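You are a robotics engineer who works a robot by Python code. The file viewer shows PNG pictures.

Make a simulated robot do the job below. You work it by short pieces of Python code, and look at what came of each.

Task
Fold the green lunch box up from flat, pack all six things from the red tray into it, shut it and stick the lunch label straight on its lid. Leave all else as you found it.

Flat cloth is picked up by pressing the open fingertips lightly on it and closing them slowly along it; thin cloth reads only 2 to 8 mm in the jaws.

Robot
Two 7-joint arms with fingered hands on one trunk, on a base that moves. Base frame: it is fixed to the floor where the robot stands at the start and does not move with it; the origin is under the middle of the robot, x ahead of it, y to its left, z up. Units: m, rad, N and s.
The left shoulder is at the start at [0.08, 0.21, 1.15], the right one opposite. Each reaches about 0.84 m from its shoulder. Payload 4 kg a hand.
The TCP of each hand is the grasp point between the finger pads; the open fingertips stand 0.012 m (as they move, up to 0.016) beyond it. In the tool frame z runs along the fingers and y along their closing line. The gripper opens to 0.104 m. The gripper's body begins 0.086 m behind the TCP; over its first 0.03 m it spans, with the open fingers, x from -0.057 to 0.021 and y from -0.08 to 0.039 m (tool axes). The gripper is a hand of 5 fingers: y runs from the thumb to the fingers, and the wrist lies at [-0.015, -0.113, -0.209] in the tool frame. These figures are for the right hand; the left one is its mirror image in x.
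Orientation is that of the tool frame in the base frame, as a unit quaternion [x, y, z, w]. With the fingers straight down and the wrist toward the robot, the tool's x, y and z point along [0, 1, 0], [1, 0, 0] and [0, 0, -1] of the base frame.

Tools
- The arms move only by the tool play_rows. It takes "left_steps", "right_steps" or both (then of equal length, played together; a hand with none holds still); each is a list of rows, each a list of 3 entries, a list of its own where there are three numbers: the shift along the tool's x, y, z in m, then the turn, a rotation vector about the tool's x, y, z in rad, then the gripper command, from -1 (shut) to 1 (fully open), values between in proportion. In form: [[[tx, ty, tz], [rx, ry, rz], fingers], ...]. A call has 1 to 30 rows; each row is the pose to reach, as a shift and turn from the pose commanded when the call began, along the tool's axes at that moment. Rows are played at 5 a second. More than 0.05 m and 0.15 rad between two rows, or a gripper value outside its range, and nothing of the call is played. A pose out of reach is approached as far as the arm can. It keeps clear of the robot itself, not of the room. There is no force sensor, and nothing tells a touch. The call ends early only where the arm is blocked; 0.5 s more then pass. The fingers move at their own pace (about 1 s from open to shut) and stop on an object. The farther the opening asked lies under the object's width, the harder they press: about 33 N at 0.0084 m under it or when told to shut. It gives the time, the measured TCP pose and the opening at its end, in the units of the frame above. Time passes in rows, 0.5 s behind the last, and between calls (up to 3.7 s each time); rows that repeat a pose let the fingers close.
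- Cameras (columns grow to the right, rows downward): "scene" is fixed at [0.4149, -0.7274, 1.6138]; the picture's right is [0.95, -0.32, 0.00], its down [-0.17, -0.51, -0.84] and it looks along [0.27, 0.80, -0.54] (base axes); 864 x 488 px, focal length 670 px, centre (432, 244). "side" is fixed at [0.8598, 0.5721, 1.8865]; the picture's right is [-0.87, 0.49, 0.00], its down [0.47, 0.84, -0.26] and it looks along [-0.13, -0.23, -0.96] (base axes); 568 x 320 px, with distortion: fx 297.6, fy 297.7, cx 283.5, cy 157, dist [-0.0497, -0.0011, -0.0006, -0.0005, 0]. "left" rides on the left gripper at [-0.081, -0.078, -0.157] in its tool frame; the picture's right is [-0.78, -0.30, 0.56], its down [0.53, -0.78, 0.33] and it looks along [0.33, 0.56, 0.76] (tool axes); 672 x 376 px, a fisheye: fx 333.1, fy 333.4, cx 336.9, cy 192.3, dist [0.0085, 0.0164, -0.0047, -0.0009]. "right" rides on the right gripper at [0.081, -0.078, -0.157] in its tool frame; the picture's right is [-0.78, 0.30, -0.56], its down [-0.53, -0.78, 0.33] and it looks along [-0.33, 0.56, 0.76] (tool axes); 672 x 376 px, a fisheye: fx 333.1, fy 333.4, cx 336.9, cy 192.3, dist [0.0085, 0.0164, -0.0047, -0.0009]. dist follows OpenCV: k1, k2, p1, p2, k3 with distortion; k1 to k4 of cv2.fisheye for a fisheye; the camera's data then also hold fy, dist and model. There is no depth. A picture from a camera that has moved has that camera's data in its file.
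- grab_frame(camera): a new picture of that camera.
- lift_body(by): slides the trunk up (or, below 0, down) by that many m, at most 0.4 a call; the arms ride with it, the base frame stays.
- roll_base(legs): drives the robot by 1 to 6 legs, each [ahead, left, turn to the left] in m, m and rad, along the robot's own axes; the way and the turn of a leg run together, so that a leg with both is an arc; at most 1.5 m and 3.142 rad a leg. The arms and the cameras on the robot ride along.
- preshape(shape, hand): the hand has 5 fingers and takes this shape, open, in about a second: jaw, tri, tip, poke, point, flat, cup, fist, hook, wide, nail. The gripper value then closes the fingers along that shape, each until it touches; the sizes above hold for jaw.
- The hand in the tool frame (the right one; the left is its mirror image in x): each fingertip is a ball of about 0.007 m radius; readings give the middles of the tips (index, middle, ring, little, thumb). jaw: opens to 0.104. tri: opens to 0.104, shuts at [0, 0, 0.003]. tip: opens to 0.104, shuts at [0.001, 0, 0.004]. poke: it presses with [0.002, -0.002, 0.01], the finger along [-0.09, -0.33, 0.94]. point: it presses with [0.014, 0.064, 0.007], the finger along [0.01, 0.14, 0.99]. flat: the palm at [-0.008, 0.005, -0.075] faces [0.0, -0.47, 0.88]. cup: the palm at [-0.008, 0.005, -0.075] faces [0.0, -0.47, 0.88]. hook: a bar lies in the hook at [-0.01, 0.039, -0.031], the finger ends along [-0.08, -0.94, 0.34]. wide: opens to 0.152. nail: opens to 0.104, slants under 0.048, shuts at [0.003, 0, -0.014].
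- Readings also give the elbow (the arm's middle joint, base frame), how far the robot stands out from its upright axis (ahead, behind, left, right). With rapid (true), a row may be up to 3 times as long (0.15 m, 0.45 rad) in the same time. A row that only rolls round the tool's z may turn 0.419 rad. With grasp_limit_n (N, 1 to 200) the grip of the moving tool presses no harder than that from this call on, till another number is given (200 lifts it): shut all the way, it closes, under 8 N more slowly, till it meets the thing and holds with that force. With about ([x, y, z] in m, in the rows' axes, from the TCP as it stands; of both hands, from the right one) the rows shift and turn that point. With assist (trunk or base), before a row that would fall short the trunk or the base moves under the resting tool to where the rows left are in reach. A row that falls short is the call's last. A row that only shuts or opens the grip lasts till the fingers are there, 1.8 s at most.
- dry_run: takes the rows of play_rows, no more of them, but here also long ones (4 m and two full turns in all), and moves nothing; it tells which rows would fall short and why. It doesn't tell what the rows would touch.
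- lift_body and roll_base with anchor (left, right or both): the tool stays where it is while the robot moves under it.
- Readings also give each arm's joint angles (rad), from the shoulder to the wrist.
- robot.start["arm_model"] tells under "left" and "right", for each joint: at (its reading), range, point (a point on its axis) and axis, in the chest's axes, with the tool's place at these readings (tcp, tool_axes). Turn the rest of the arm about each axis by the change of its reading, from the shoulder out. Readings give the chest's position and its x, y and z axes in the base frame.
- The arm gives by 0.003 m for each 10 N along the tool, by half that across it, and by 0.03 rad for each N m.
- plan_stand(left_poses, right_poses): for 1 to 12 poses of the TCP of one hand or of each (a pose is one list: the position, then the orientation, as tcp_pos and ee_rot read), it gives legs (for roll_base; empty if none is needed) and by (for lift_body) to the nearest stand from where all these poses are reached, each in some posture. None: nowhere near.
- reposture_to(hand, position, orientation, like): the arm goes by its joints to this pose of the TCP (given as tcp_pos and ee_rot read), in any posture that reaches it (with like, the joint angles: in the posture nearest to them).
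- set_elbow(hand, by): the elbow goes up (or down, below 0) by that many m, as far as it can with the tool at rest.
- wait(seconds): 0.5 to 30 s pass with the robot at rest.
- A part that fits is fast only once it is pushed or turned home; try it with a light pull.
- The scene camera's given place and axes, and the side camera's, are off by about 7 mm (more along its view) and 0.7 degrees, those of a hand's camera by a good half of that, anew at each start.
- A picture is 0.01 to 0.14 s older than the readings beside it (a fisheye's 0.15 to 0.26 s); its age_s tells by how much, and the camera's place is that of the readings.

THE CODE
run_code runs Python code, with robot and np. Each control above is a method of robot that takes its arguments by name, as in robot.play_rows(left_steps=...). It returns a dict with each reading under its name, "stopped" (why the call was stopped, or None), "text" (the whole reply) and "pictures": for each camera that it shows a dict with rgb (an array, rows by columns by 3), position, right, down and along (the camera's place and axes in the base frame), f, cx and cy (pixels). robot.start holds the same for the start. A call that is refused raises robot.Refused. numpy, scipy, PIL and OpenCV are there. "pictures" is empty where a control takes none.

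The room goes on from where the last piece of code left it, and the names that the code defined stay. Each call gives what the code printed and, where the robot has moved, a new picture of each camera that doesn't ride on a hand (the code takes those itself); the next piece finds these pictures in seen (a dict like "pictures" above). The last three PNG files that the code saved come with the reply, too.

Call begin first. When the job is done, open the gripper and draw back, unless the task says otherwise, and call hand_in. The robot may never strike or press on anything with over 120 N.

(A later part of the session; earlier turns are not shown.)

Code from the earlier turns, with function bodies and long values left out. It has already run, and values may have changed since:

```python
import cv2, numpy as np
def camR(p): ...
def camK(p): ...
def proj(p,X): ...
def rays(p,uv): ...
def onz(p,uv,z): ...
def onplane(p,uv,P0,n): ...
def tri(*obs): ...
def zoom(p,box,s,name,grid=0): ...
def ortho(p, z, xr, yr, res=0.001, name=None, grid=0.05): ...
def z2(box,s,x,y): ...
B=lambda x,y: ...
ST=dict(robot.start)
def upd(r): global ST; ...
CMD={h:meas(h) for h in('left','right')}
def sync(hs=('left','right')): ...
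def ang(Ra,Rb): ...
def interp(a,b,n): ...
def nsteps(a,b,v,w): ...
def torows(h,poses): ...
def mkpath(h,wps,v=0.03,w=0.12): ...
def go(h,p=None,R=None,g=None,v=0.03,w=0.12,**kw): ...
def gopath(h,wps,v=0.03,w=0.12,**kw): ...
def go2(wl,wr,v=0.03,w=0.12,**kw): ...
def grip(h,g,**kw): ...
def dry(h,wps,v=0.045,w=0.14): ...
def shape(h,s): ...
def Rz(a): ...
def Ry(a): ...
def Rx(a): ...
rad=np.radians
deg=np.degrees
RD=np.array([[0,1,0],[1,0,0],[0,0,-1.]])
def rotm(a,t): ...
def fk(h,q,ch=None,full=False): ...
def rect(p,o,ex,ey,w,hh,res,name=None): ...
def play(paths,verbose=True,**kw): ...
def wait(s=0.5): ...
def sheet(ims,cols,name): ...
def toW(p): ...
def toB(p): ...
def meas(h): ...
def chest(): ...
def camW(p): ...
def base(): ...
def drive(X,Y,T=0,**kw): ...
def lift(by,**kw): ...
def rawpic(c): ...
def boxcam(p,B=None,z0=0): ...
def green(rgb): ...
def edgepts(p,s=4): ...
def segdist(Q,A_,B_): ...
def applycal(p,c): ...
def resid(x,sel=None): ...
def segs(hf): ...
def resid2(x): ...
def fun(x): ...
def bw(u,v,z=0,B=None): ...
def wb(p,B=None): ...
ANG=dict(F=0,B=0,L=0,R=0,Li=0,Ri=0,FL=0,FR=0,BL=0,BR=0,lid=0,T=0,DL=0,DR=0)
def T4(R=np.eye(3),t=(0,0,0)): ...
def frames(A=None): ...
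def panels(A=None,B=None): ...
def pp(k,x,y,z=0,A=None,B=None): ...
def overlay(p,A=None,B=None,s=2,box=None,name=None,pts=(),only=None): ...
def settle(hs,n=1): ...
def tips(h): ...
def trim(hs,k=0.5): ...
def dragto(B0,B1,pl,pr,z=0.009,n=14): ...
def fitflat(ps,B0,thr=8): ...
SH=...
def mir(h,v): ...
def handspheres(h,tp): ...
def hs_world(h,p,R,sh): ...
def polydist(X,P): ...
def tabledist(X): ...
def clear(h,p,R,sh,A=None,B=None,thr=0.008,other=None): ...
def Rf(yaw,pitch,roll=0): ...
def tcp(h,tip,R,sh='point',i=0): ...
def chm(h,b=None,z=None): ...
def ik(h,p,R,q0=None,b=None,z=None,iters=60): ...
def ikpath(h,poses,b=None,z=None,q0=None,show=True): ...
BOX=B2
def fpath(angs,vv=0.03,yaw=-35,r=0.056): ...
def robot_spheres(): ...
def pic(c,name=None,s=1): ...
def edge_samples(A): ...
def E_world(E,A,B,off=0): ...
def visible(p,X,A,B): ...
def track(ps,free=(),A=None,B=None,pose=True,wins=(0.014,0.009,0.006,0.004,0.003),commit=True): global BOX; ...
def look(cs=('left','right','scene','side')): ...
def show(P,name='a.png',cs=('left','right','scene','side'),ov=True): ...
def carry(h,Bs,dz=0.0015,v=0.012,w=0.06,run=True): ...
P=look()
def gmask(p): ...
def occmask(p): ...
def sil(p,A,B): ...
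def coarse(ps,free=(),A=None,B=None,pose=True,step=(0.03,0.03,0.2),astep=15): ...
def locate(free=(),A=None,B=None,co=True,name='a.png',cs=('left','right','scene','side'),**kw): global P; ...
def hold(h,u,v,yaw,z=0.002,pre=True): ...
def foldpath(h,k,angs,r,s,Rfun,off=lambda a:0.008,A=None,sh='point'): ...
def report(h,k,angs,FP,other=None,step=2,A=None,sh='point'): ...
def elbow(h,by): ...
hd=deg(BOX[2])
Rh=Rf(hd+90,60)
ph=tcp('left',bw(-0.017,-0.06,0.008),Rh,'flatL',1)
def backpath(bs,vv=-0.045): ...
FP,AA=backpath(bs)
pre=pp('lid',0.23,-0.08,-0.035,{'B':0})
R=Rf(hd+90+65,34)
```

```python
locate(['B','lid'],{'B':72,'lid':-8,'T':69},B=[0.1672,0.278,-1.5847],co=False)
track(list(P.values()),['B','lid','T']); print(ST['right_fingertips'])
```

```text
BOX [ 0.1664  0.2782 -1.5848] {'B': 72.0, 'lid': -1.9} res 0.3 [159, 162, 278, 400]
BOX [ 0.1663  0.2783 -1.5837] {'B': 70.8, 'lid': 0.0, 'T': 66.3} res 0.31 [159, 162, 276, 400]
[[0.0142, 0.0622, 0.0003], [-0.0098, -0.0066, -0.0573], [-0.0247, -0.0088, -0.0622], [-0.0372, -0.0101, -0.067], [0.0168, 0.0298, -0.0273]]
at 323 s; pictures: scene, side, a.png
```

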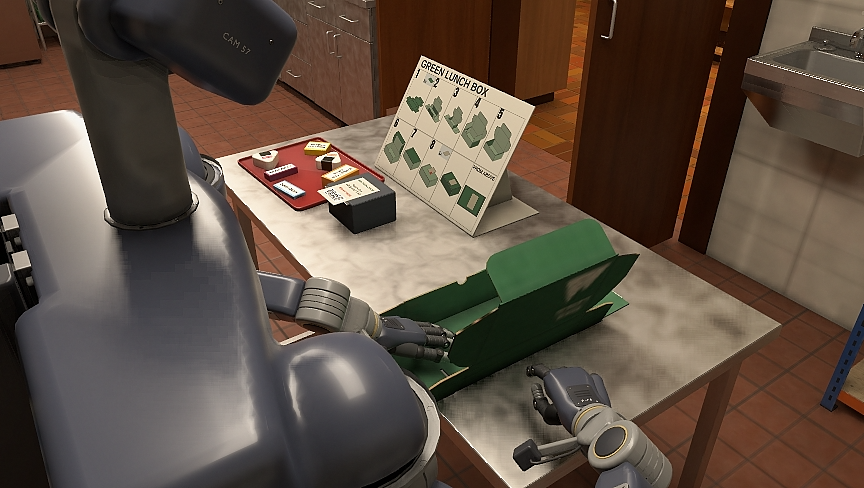

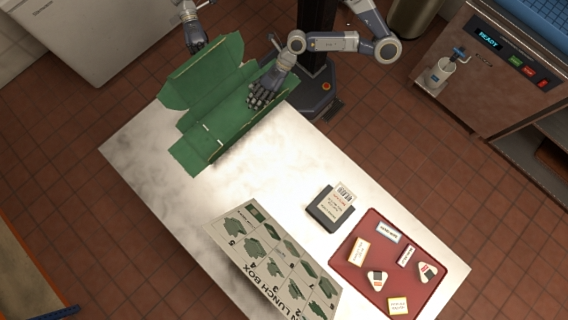

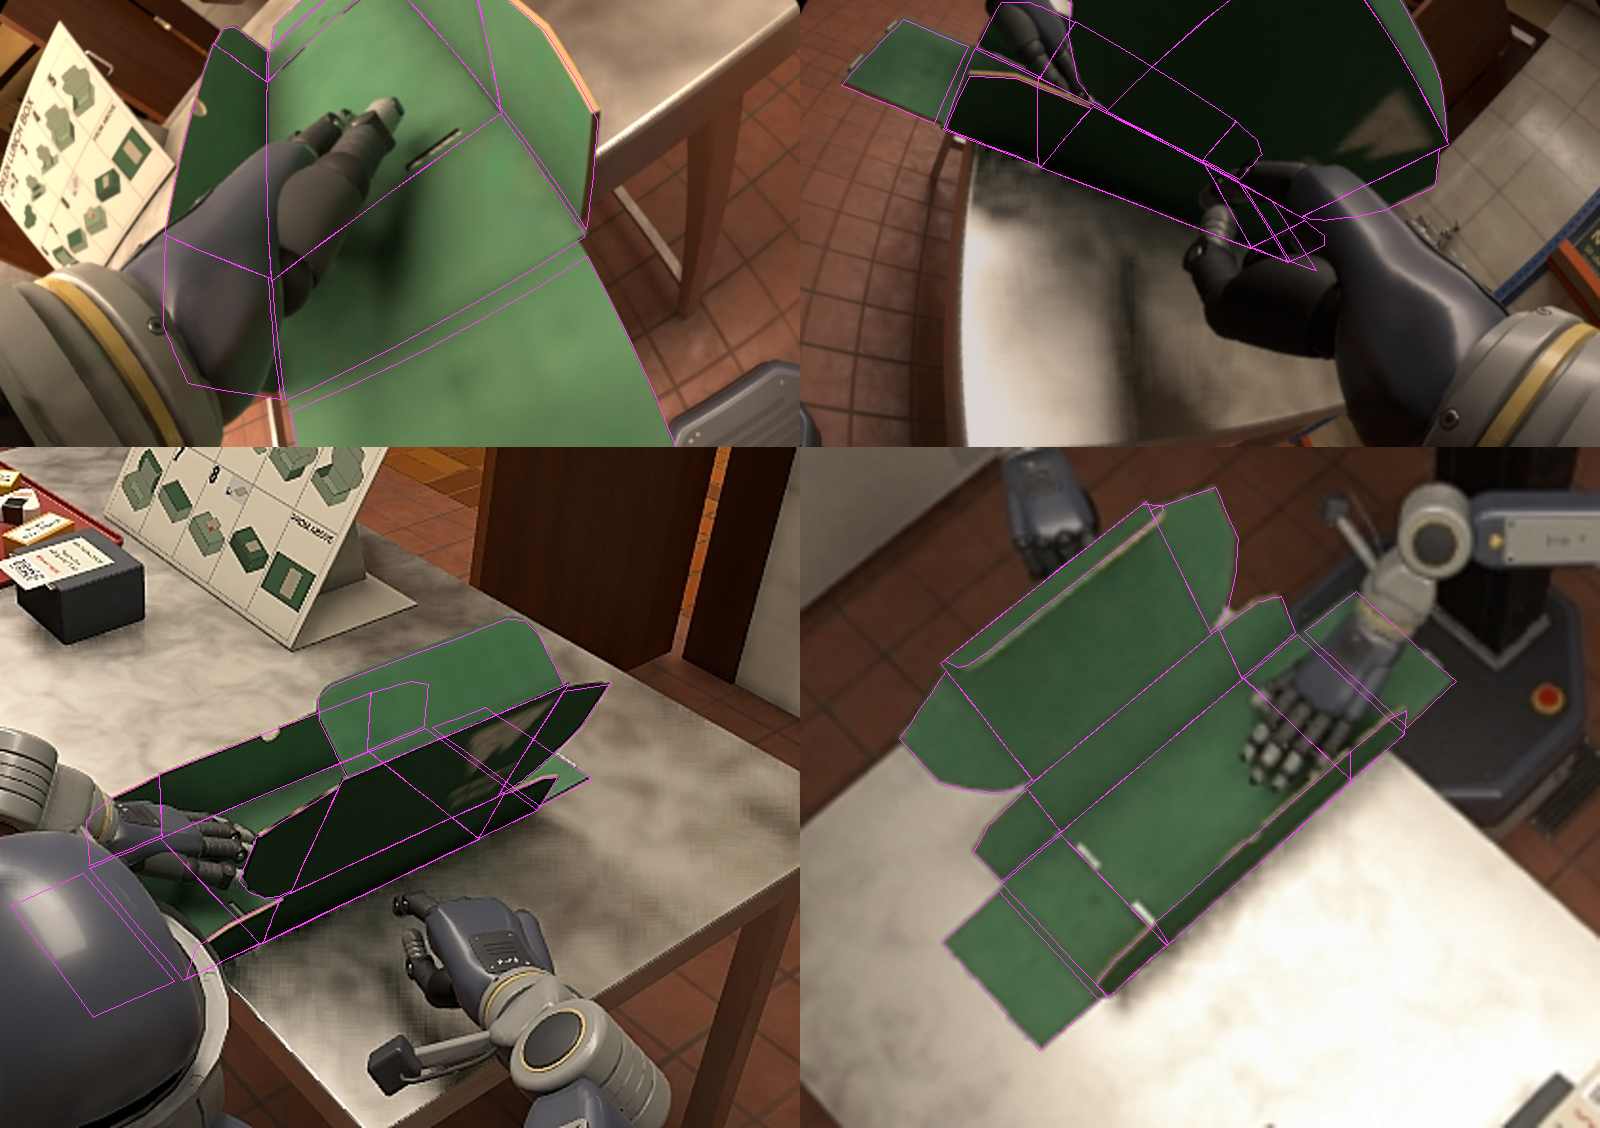

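```python
ANG['T']=68
HL=('left',*meas('left'),mir('left',ST['left_fingertips']))
for b in(124,128,132,136): print(b,clear(*HL,{'B':b,'lid':2},thr=0.012))
angs=[62,68,74,80,86,92,98,104,110,116,122,128]
FP=foldpath('right','B',angs,0.058,-0.045,lambda a:Rf(hd+90+65,np.interp(a,[60,128],[28,40])),A={'lid':0})
report('right','B',angs,FP,HL,3,A={'lid':0})
gopath('right',FP,v=0.012); wait(2)
locate(['B','lid'],{'B':127,'lid':2},co=False)
gopath('right',[FP[-3],FP[-5],FP[-7],FP[-9],FP[0],(tcp('right',bw(0.17,-0.06,0.075),R),R)],v=0.01)
wait(1); locate(['B','lid'],{'B':84,'lid':0},co=True,name='b.png')
```

```text
124 base:f1t -3 | B:tht 12 | DR:palm 11 | table:f1t -1
128 base:f1t -3 | B:tht 9 | BR:tht 9 | DR:palm 5 | table:f1t -1
132 base:f1t -3 | B:tht 5 | BR:thp 4 | DR:palm -1 | table:f1t -1
136 base:f1t -3 | B:tht 1 | lid:f0p 9 | BR:thp 0 | DR:palm -6 | table:f1t -1
62 B:f0t -2 | lid:f0m -3   || base:f1t -3 | table:f1t -1
80 B:f0t 0 | lid:f0t 1   || base:f1t -3 | table:f1t -1
98 B:f0t 0 | lid:f0t 5   || base:f1t -3 | table:f1t -1
116 B:f0t 0 | lid:f0t 7   || base:f1t -3 | table:f1t -1
128 B:f0t 0 | lid:f0t 8   || base:f1t -3 | DR:palm 6 | table:f1t -1
right at [0.1075 0.1693 0.8779] err mm [-0.4  0.2 -1.4] ang 0.01 open 0.0001 t 326.6
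BOX [ 0.1669  0.2787 -1.5824] {'B': 127.0, 'lid': 1.0} res 0.29 [96, 96, 214, 368]
right at [0.0939 0.0523 0.8951] err mm [ 0.5 -0.5 -2.6] ang 0.005 open 0.0001 t 333.0
coarse [ 0.166  0.277 -1.569 95.091  2.642]
BOX [ 0.1665  0.2779 -1.5824] {'B': 96.1, 'lid': 0.2} res 0.33 [174, 138, 244, 380]
at 335 s; pictures: scene, side, a.png, b.png
```

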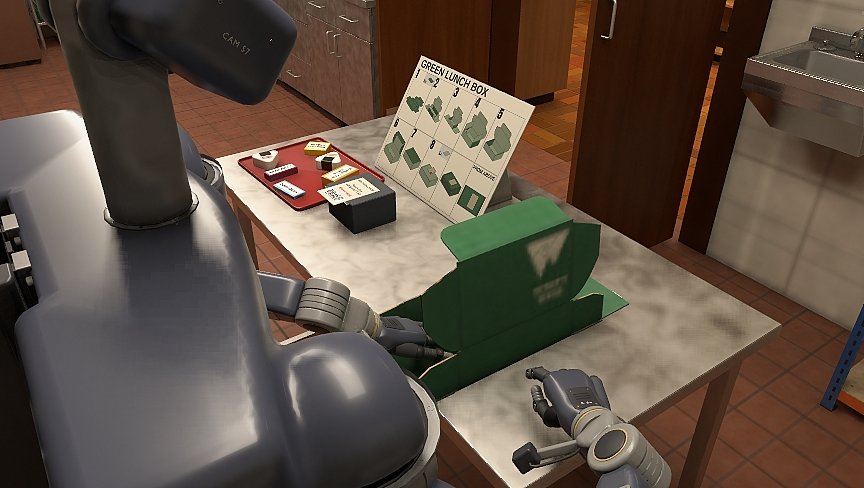

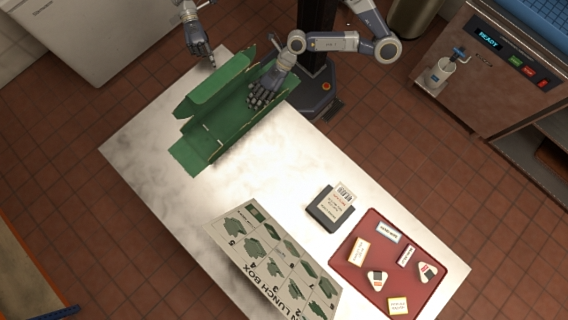

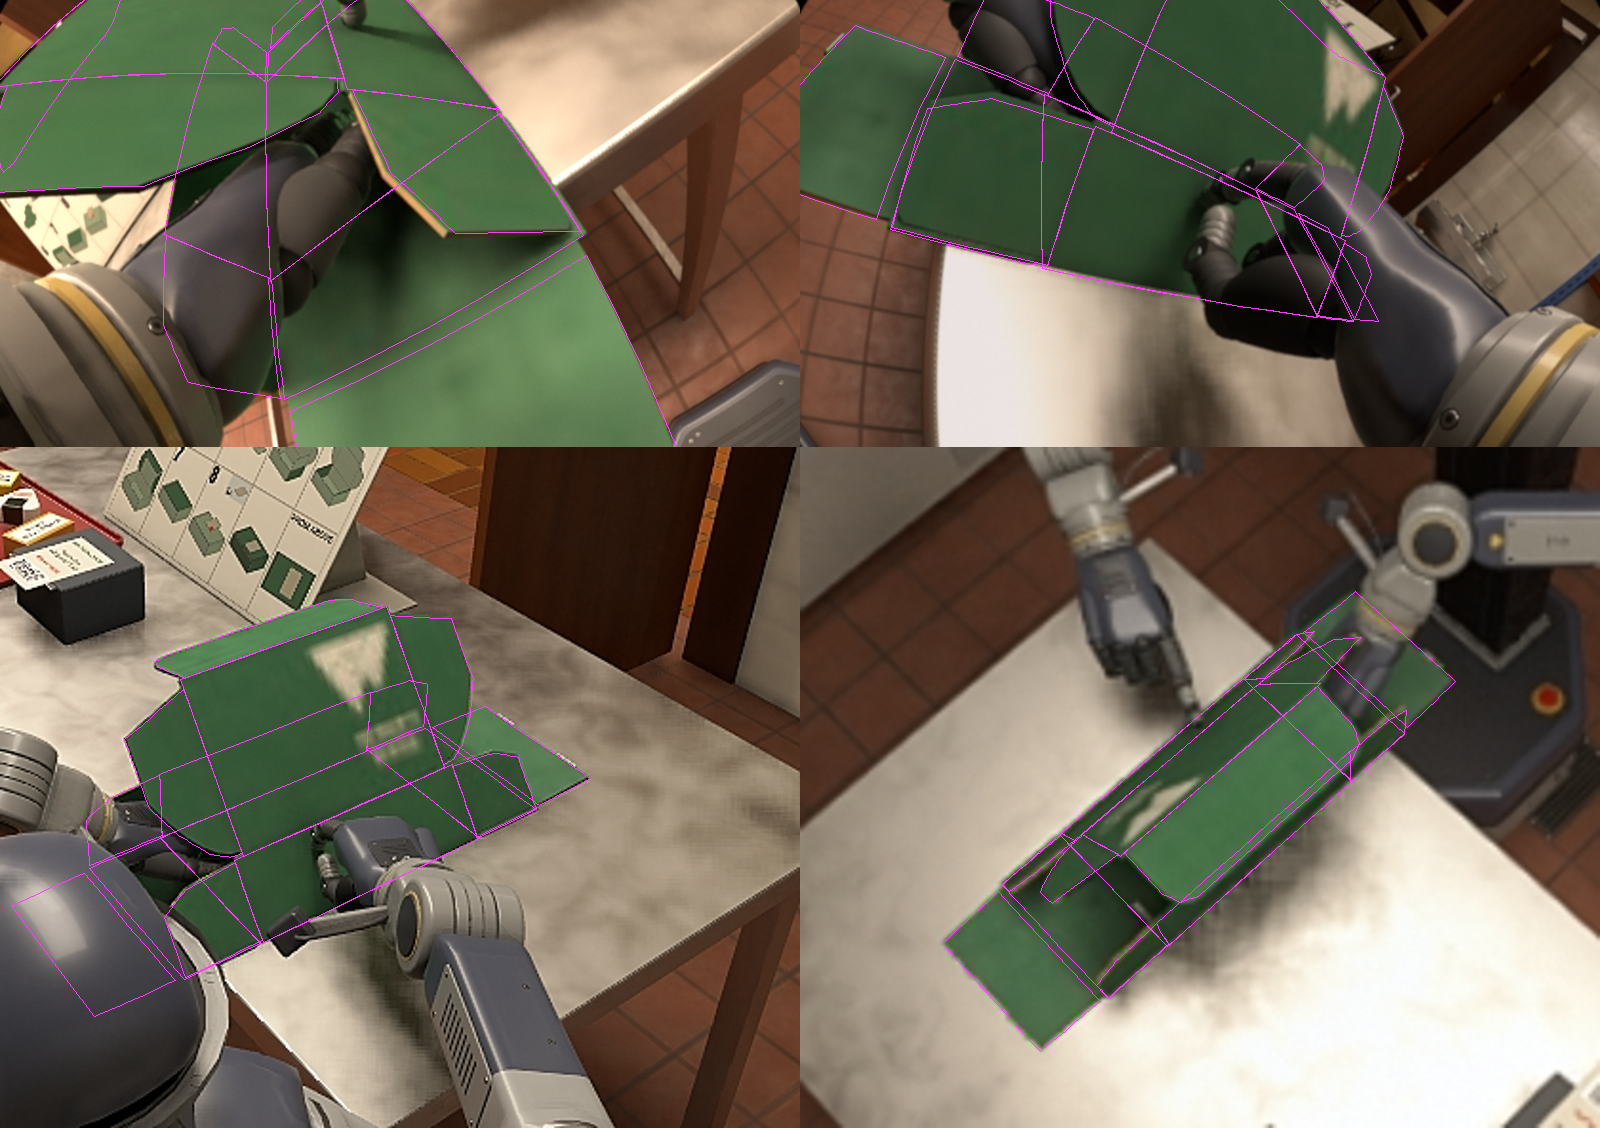

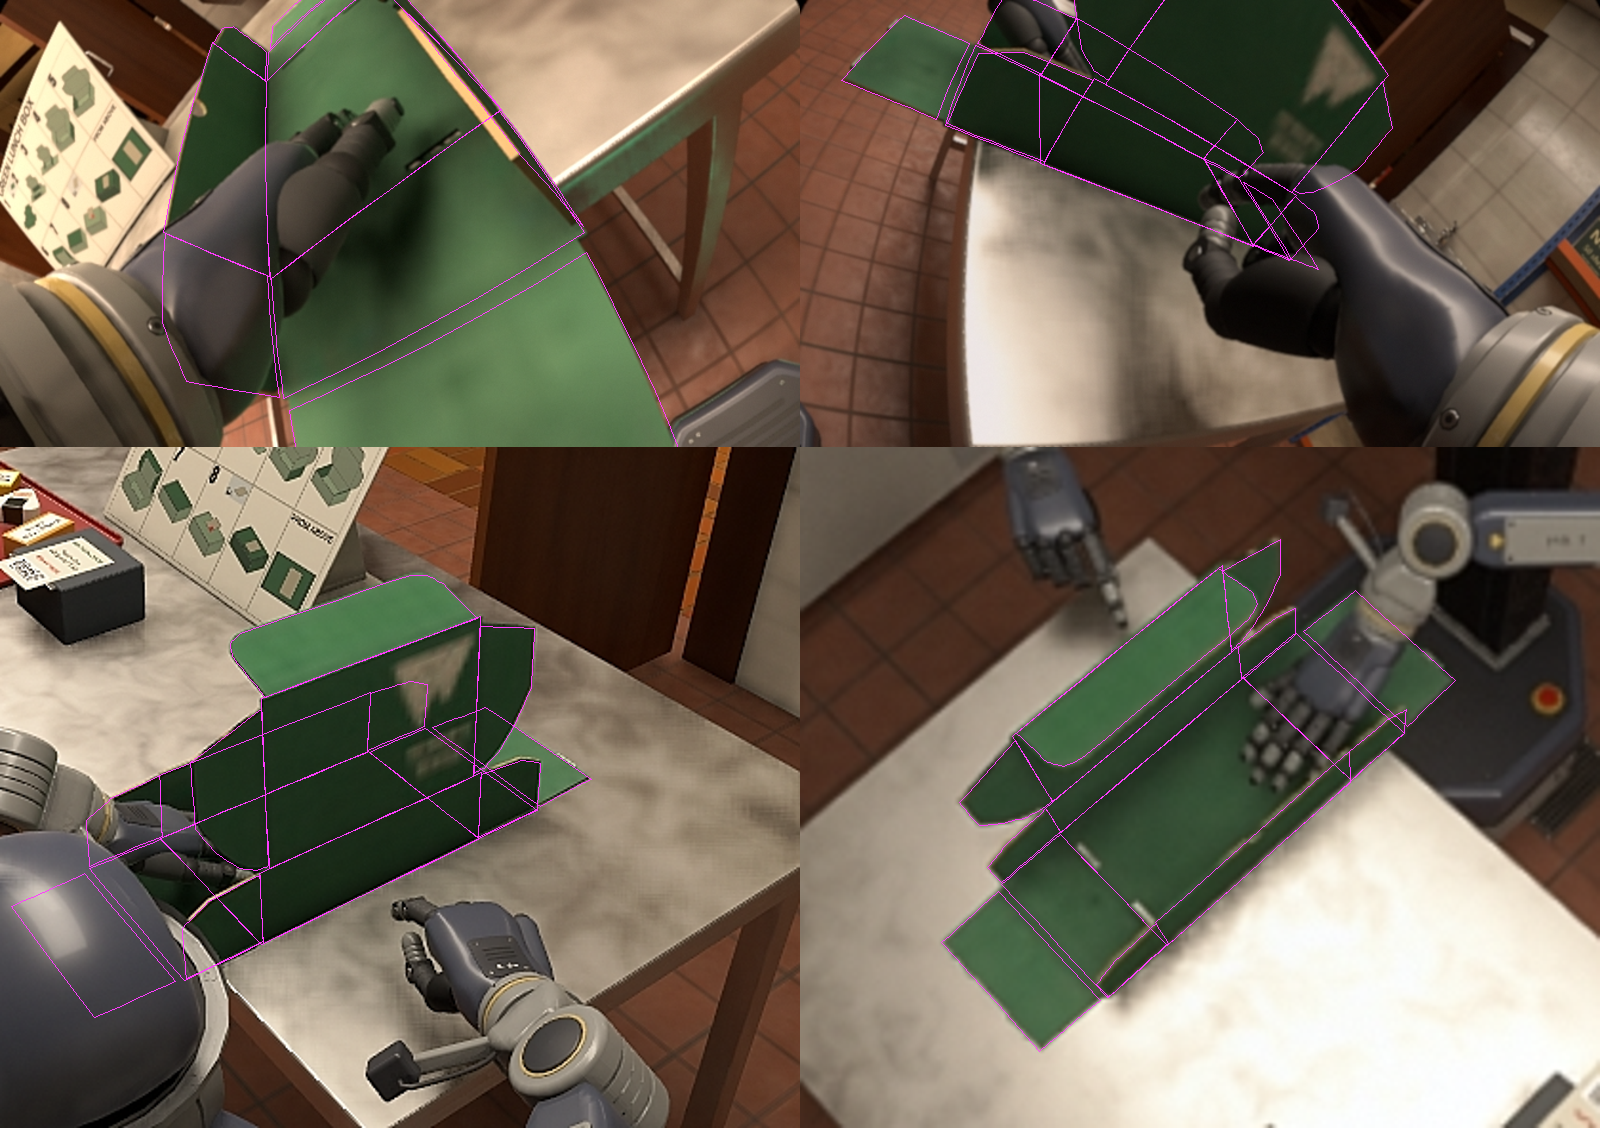

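```python
p0,R0_=CMD['left']
gopath('left',[(p0+[0,0,0.03],),(p0+[-0.04,0.01,0.09],),(p0+[-0.04,0.08,0.15],)],v=0.02)
gopath('right',[(CMD['right'][0]+[-0.02,-0.05,0.02],),(tcp('right',bw(0.2,-0.22,0.15),Rf(20,20)),Rf(20,20))])
shape('left','jaw')
def jawtips(w):
    t=np.clip(w/0.104,0,1); return (np.array(SH['jawshut'])*(1-t)+np.array(SH['jaw'])*t)+np.array([0,0,0.003])*4*t*(1-t)
gw=lambda w:w/0.104*2-1
hd=deg(BOX[2]); Rg=Rz(rad(hd))@RD
for u in(-0.01,-0.005,0.0): print(u,clear('left',bw(u,0.03,0.012),Rg,jawtips(0.075),thr=0.015),'|||',clear('left',bw(u,0.03,0.08),Rg,jawtips(0.075),thr=0.015))
gopath('left',[(bw(-0.08,0.03,0.13),Rg,gw(0.075)),(bw(-0.012,0.03,0.10),),(bw(-0.008,0.03,0.03),)])
trim('left'); go('left',bw(-0.008,0.03,0.002),v=0.009); print(np.array([wb(t) for t in tips('left')]).round(3).tolist())
locate(['B','lid','F'],co=False); print(ST['left_joint angles'],toW(ST['left_elbow']))
```

```text
left at [-0.0353  0.3663  0.9704] err mm [ 3.3  0.7 -1.2] ang 0.001 open 0.0 t 337.2
right at [-0.092   0.0527  0.9618] err mm [3.4 1.6 1.8] ang 0.006 open 0.0001 t 341.9
left jaw [[-0.0058, 0.0586, 0.0026], [0.0113, 0.0594, 0.0046], [0.0283, 0.0619, -0.0009], [0.0448, 0.0606, -0.0211], [-0.0082, -0.0506, 0.0044]] 0.0995
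-0.01 base:f1t -2 | F:thp 7 | table:f1t 0 ||| lid:f1p 12
-0.005 base:f1t -2 | F:thp 12 | B:f1p 14 | table:f1t 0 ||| lid:f1p 7
0.0 base:f1t -2 | B:f1p 9 | lid:f3p 12 | table:f1t 0 ||| lid:f1p 2
left at [0.1978 0.2858 0.8805] err mm [ 1.2  0.2 -2. ] ang 0.001 open 0.0752 t 347.4
left at [0.1979 0.2838 0.8634] err mm [ 1.4 -1.7  8.9] ang 0.011 open 0.074 t 350.2
[[0.037, 0.025, 0.008], [0.036, 0.042, 0.008], [0.039, 0.059, 0.012], [0.039, 0.074, 0.026], [-0.053, 0.031, 0.007]]
BOX [ 0.1639  0.2776 -1.5775] {'B': 96.0, 'lid': -0.2, 'F': 87.3} res 0.27 [76, 326, 259, 283]
[0.578, 1.218, -1.41, 0.752, 1.885, -1.344, -1.55] [-0.0865  0.4768  1.1132]
at 351 s; pictures: scene, side, a.png
```

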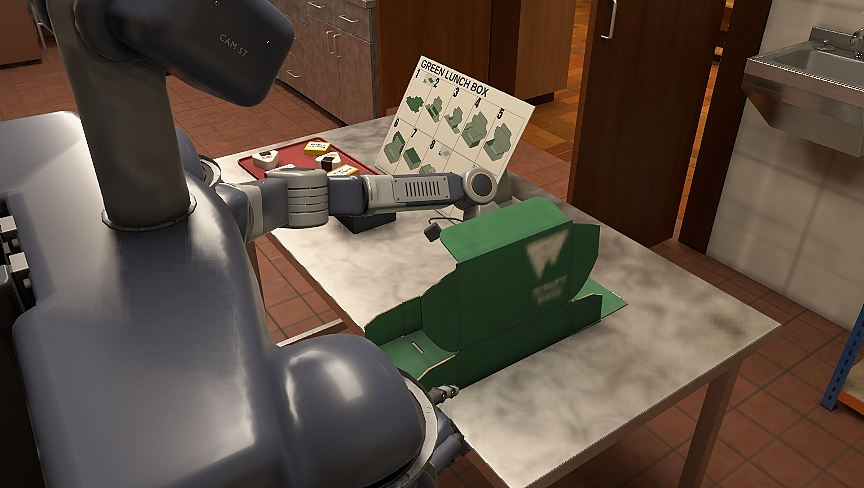

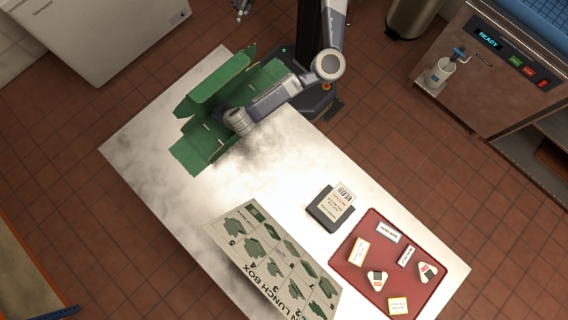

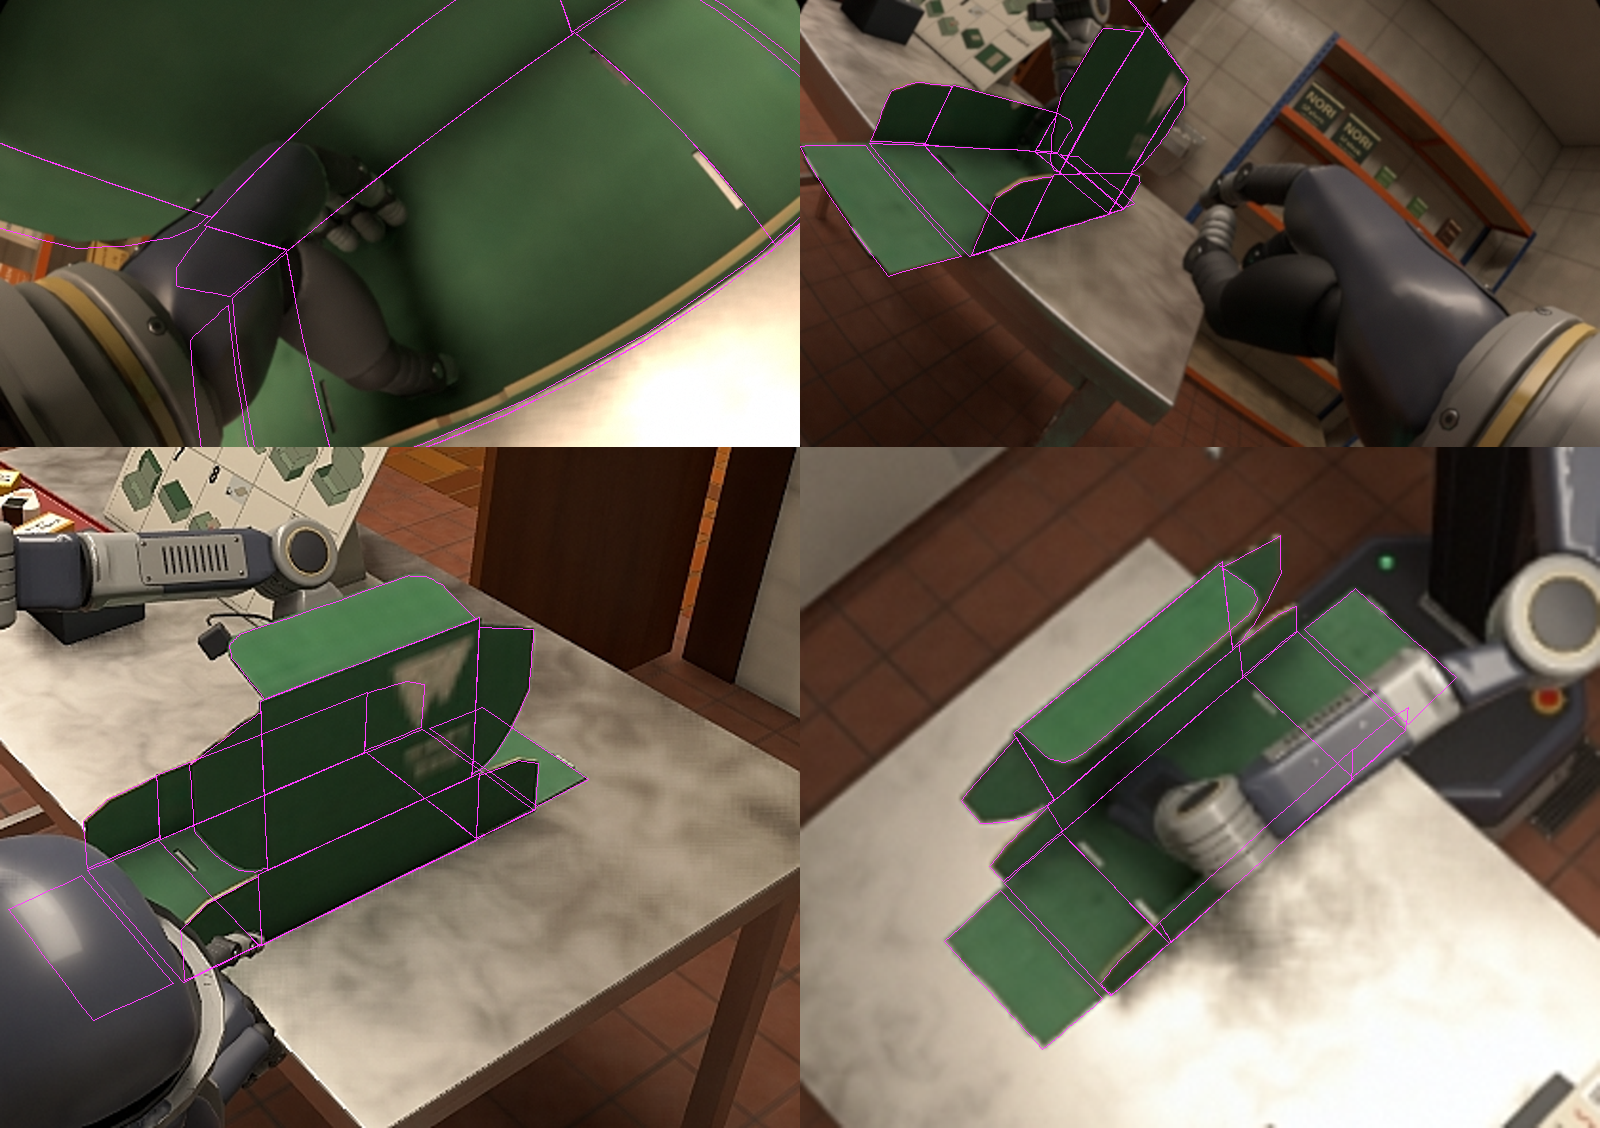

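```python
hd=deg(BOX[2]); HL=('left',*meas('left'),mir('left',ST['left_fingertips']))
def pushback(bs):
    out=[];AA=[]
    for b in bs:
        f=np.clip((96-b)/31,-0.3,1); A={'B':b,'lid':-17*max(f,0),'DR':-10*max(f,0)}
        R=Rf(hd+90+0,40,0); out.append((tcp('right',pp('DR',0.043,0.092,0.008,A),R),R)); AA.append(A)
    return out,AA
bs=[104,96,90,84,78,72,66,62,58]; FPb,AA=pushback(bs)
for b,f,A in zip(bs,FPb,AA): print(b,clear('right',*f,'point',A,other=HL))
pre=(FPb[0][0]+[-0.06,0,0],FPb[0][1])
dry('right',[(pre[0]+[0,-0.1,0],pre[1]),pre]+FPb)
angs=list(range(-12,121,12))
ANGp={'B':88}
FPbr=foldpath('right','BR',angs,0.060,0.040,lambda a:Rf(hd+90+np.interp(a,[0,90,120],[25,15,0]),45),A=ANGp); report('right','BR',angs,FPbr,HL,2,A=ANGp)
ANGp={'B':88,'BR':87}
FPfr=foldpath('right','FR',angs,0.060,-0.040,lambda a:Rf(hd+90+np.interp(a,[0,90,120],[-8,0,10]),45),A=ANGp); report('right','FR',angs,FPfr,HL,2,A=ANGp)
ikpath('right',FPbr[::5]+FPfr[::5])
```

```text
104 DR:f0m -8
96 DR:f0m -7
90 DR:f0m -1
84 DR:f0t 0
78 DR:f0t 0
72 DR:f0t 0
66 DR:f0t 0
62 DR:f0t 0
58 DR:f0t 0
every row is in reach
right fingertips at the last pose, as now bent (base frame): [[0.688, -0.124, 0.973], [0.612, -0.17, 1.0], [0.612, -0.186, 1.005], [0.613, -0.198, 1.009], [0.648, -0.132, 0.986]]
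-12 BR:f0t 0   || base:f0t -1 | table:f0t 1
12 BR:f0t 0   || base:f0t -1 | table:f0t 1
36 BR:f0t 0   || base:f0t -1 | table:f0t 1
60 BR:f0t 0   || base:f0t -1 | table:f0t 1
84 BR:f0t 0 | DR:palm 7   || base:f0t -1 | table:f0t 1
108 BR:f0t 0 | DR:palm -5   || base:f0t -1 | table:f0t 1
120 BR:f0t 0 | DR:palm -10   || base:f0t -1 | table:f0t 1
-12 FR:f0m -3   || base:f0t -1 | table:f0t 1
12 FR:f0m -2   || base:f0t -1 | table:f0t 1
36 FR:f0m -1   || base:f0t -1 | table:f0t 1
60 FR:f0m -1   || base:f0t -1 | table:f0t 1
84 FR:f0t 0   || base:f0t -1 | table:f0t 1
108 FR:f0t 0   || base:f0t -1 | table:f0t 1
120 FR:f0t 0   || base:f0t -1 | table:f0t 1
[ 0.47 -0.72 -1.04  2.09 -0.56 -0.71 -0.07] err 0.000 margin 0.44 j2 elbow [-0.49 -0.05  1.  ]
[ 0.63 -0.52 -1.5   1.87 -0.93 -0.93  0.47] err 0.000 margin 0.63 j2 elbow [-0.43 -0.05  0.96]
[ 1.05 -0.71 -1.76  1.58 -1.28 -0.93  0.72] err 0.000 margin 0.44 j2 elbow [-0.41  0.04  0.99]
[ 1.32 -1.05 -2.    0.76 -1.87 -1.28  1.5 ] err 0.000 margin 0.11 j2 elbow [-0.38  0.12  1.06]
[ 1.11 -0.88 -1.91  1.21 -1.69 -1.15  1.21] err 0.000 margin 0.27 j2 elbow [-0.42  0.07  1.02]
[ 1.15 -0.8  -1.84  1.41 -1.42 -0.92  0.82] err 0.000 margin 0.35 j2 elbow [-0.4   0.06  1.01]
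at 351 s; pictures: scene, side
```

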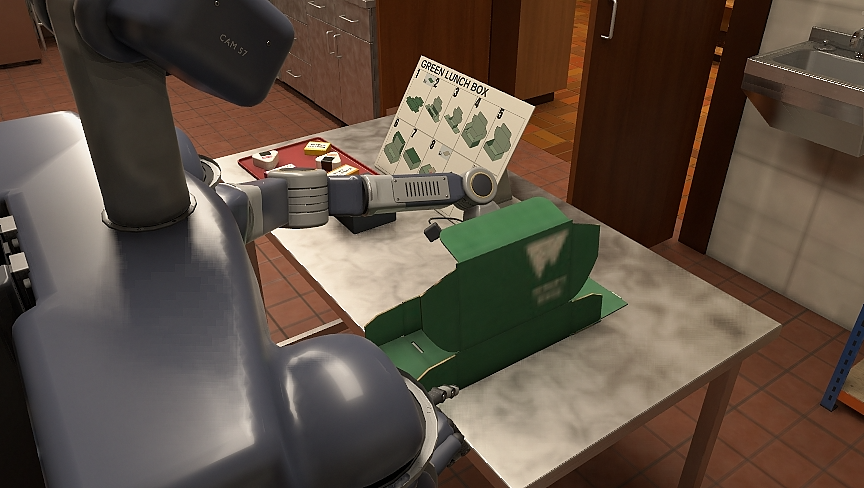

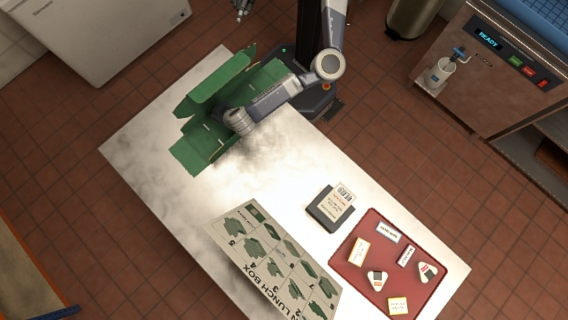

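```python
gopath('right',[(pre[0]+[0,-0.1,0],pre[1]),pre]); trim('right')
gopath('right',FPb[:7],v=0.015)
locate(['B','lid','DR'],AA[6],co=False)
```

```text
right at [-0.1082  0.2321  0.9841] err mm [ 1.  -0.4 -1.8] ang 0.005 open 0.0001 t 356.2
right at [-0.0491  0.0976  0.9653] err mm [1.8 1.  0.4] ang 0.006 open 0.0001 t 361.1
BOX [ 0.1637  0.2775 -1.5739] {'B': 57.3, 'lid': -3.8, 'DR': 0.2} res 0.43 [116, 297, 264, 302]
at 362 s; pictures: scene, side, a.png
```

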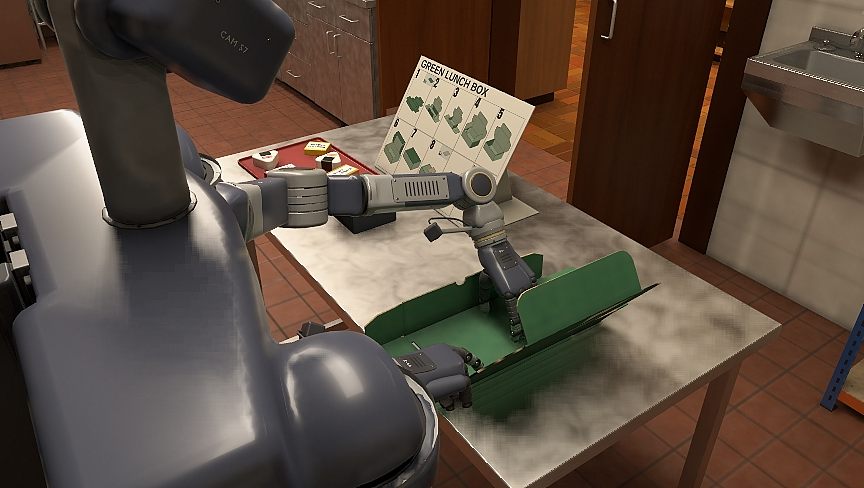

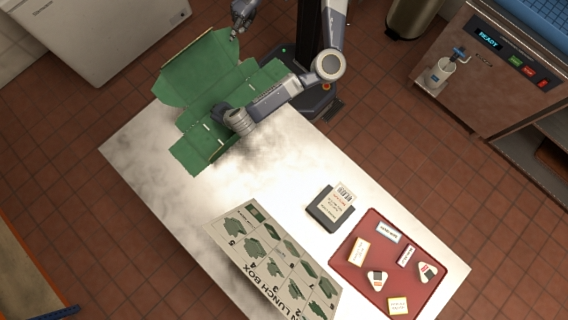

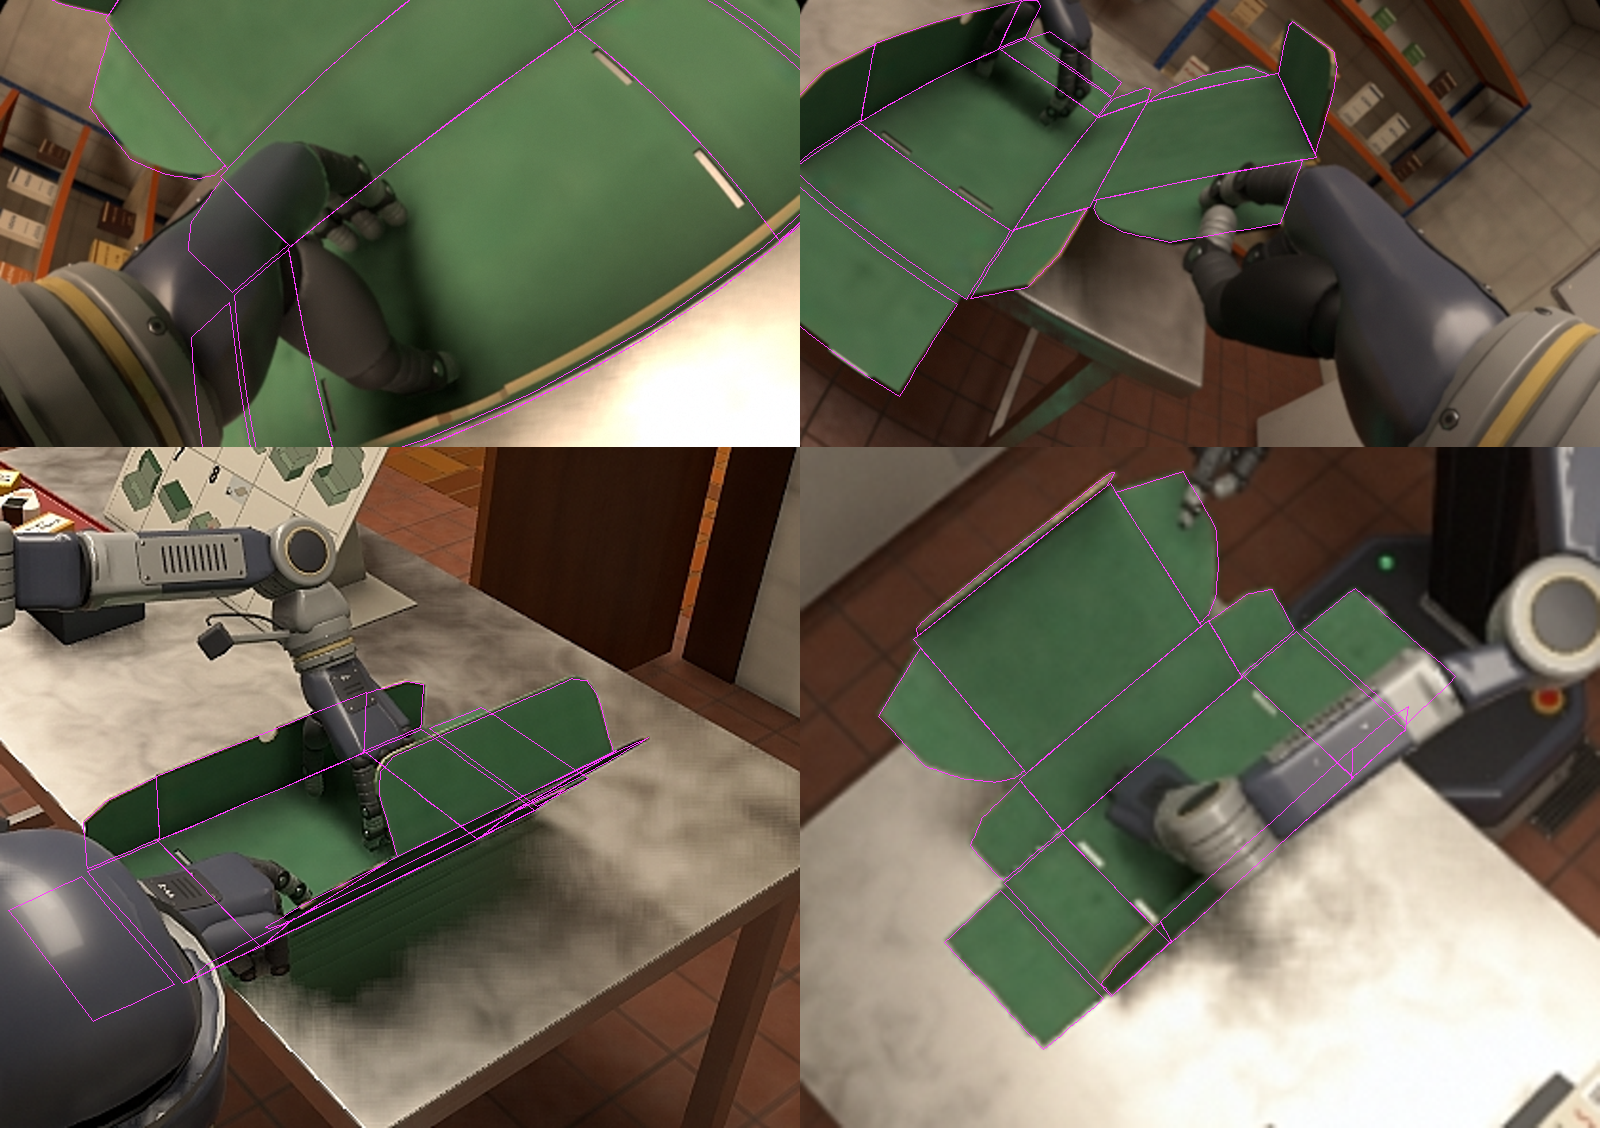

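```python
gopath('right',FPb[:6][::-1]+[pre],v=0.015); wait(1)
locate(['B','lid'],{'B':88,'lid':0,'DR':0},co=True)
```

```text
right at [-0.1071  0.2338  0.9868] err mm [2.1 1.3 0.9] ang 0.006 open 0.0962 t 365.3
coarse [  0.161   0.273  -1.577  73.092 -10.25 ]
BOX [ 0.1638  0.2769 -1.5753] {'B': 66.9, 'lid': -2.7} res 0.42 [117, 322, 299, 309]
at 367 s; pictures: scene, side, a.png
```

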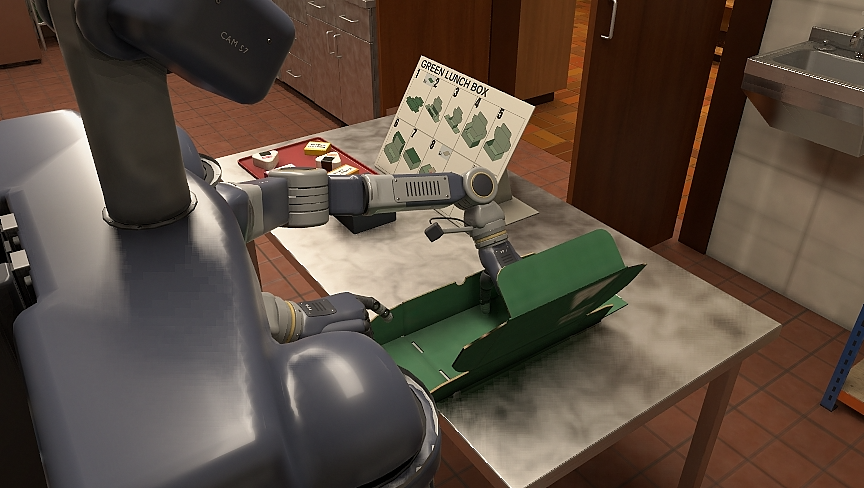

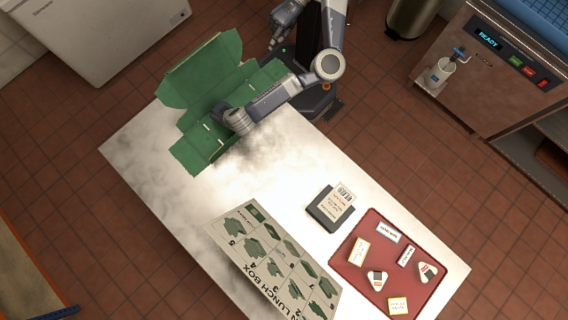

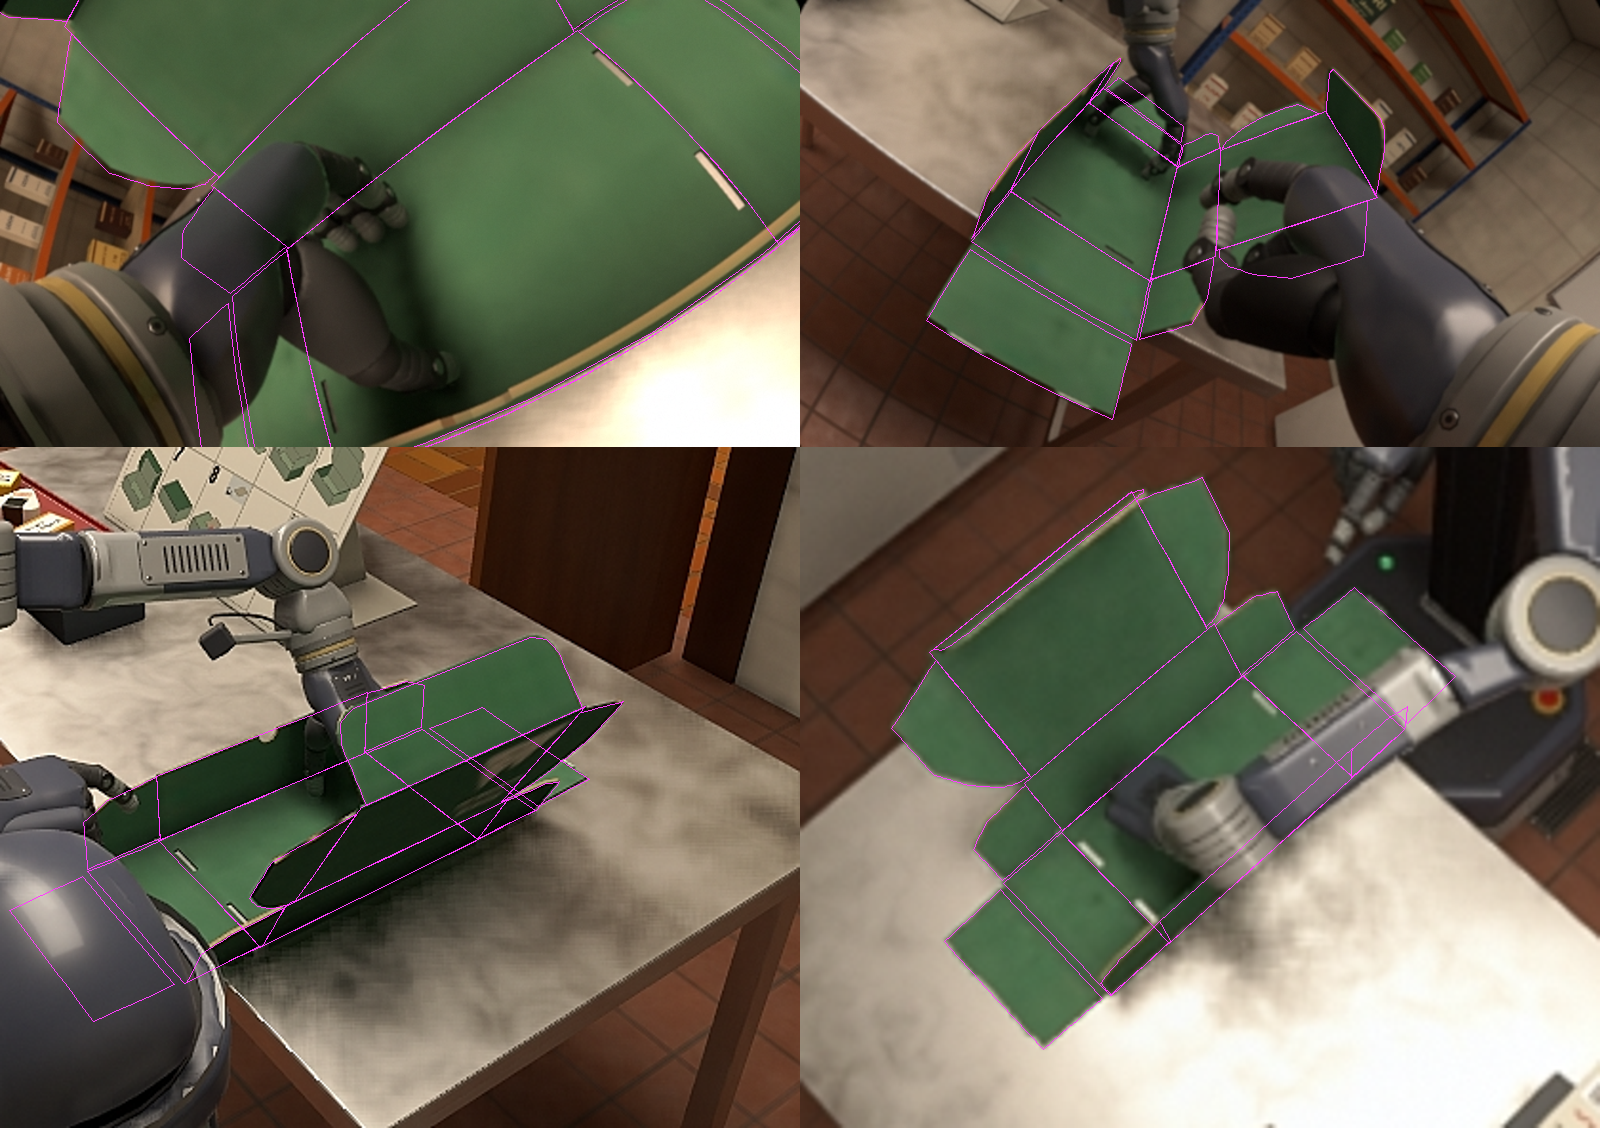

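```python
R=Rf(hd+90+65,28)
gopath('right',[(CMD['right'][0]+[-0.03,-0.1,0.0],),(tcp('right',bw(0.25,-0.25,0.12),Rf(40,28)),Rf(40,28)),(tcp('right',bw(0.27,-0.12,0.07),R),R)])
gopath('left',[(bw(-0.008,0.03,0.03),),(bw(-0.012,0.03,0.11),),(bw(-0.03,-0.2,0.15),Rz(rad(hd+90))@RD)])
shape('left','flat'); wait(0.5)
SH['flatL']=mir('left',ST['left_fingertips']).tolist()
Rh=Rf(hd+90,60); ph=tcp('left',bw(-0.017,-0.06,0.008),Rh,'flatL',1)
gopath('left',[(ph+[0,0,0.10],Rh),(ph+[0,0,0.02],Rh)]); trim('left'); go('left',ph+[0,0,-0.014],v=0.009)
locate(['B','lid'],co=False,name=None); hd=deg(BOX[2])
angs=[56,62,68,74,80,86,92,98,104,110,115,120]
FP=foldpath('right','B',angs,0.058,-0.045,lambda a:Rf(hd+90+65,np.interp(a,[60,128],[28,40])),A={'lid':0})
go('right',tcp('right',bw(0.17,-0.06,0.055),R),R,v=0.02); trim('right')
gopath('right',FP,v=0.012); wait(2)
locate(['B','lid'],{'B':119,'lid':1},co=False,name=None)
gopath('right',[FP[-3],FP[-5],FP[-7],FP[-8],FP[-9],FP[1],(tcp('right',bw(0.17,-0.06,0.075),R),R)],v=0.008)
wait(1); locate(['B','lid'],{'B':87,'lid':0},co=True)
```

```text
!!! STOPPED: None ['right hand out of reach, approached as far as the arm can: row 10 (row 10: joint 2 at its end (1 is at the shoulder); short by 0.007 m and 0.035 rad)']
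Traceback (most recent call last):
  File "code50", line 3, in <module>
    gopath('right',[(CMD['right'][0]+[-0.03,-0.1,0.0],),(tcp('right',bw(0.25,-0.25,0.12),Rf(40,28)),Rf(40,28)),(tcp('right',bw(0.27,-0.12,0.07),R),R)])
    ~~~~~~^^^^^^^^^^^^^^^^^^^^^^^^^^^^^^^^^^^^^^^^^^^^^^^^^^^^^^^^^^^^^^^^^^^^^^^^^^^^^^^^^^^^^^^^^^^^^^^^^^^^^^^^^^^^^^^^^^^^^^^^^^^^^^^^^^^^^^^^^^^^^
  File "code5", line 42, in gopath
    def gopath(h,wps,v=0.03,w=0.12,**kw): return play({h:mkpath(h,wps,v,w)},**kw)
                                                 ~~~~^^^^^^^^^^^^^^^^^^^^^^^^^^^^
  File "code9", line 11, in play
    print('!!! STOPPED:',r['stopped'],odd); sync(list(paths)); raise RuntimeError('move ended early')
                                                               ^^^^^^^^^^^^^^^^^^^^^^^^^^^^^^^^^^^^^^
RuntimeError: move ended early
at 370 s; pictures: scene, side
```

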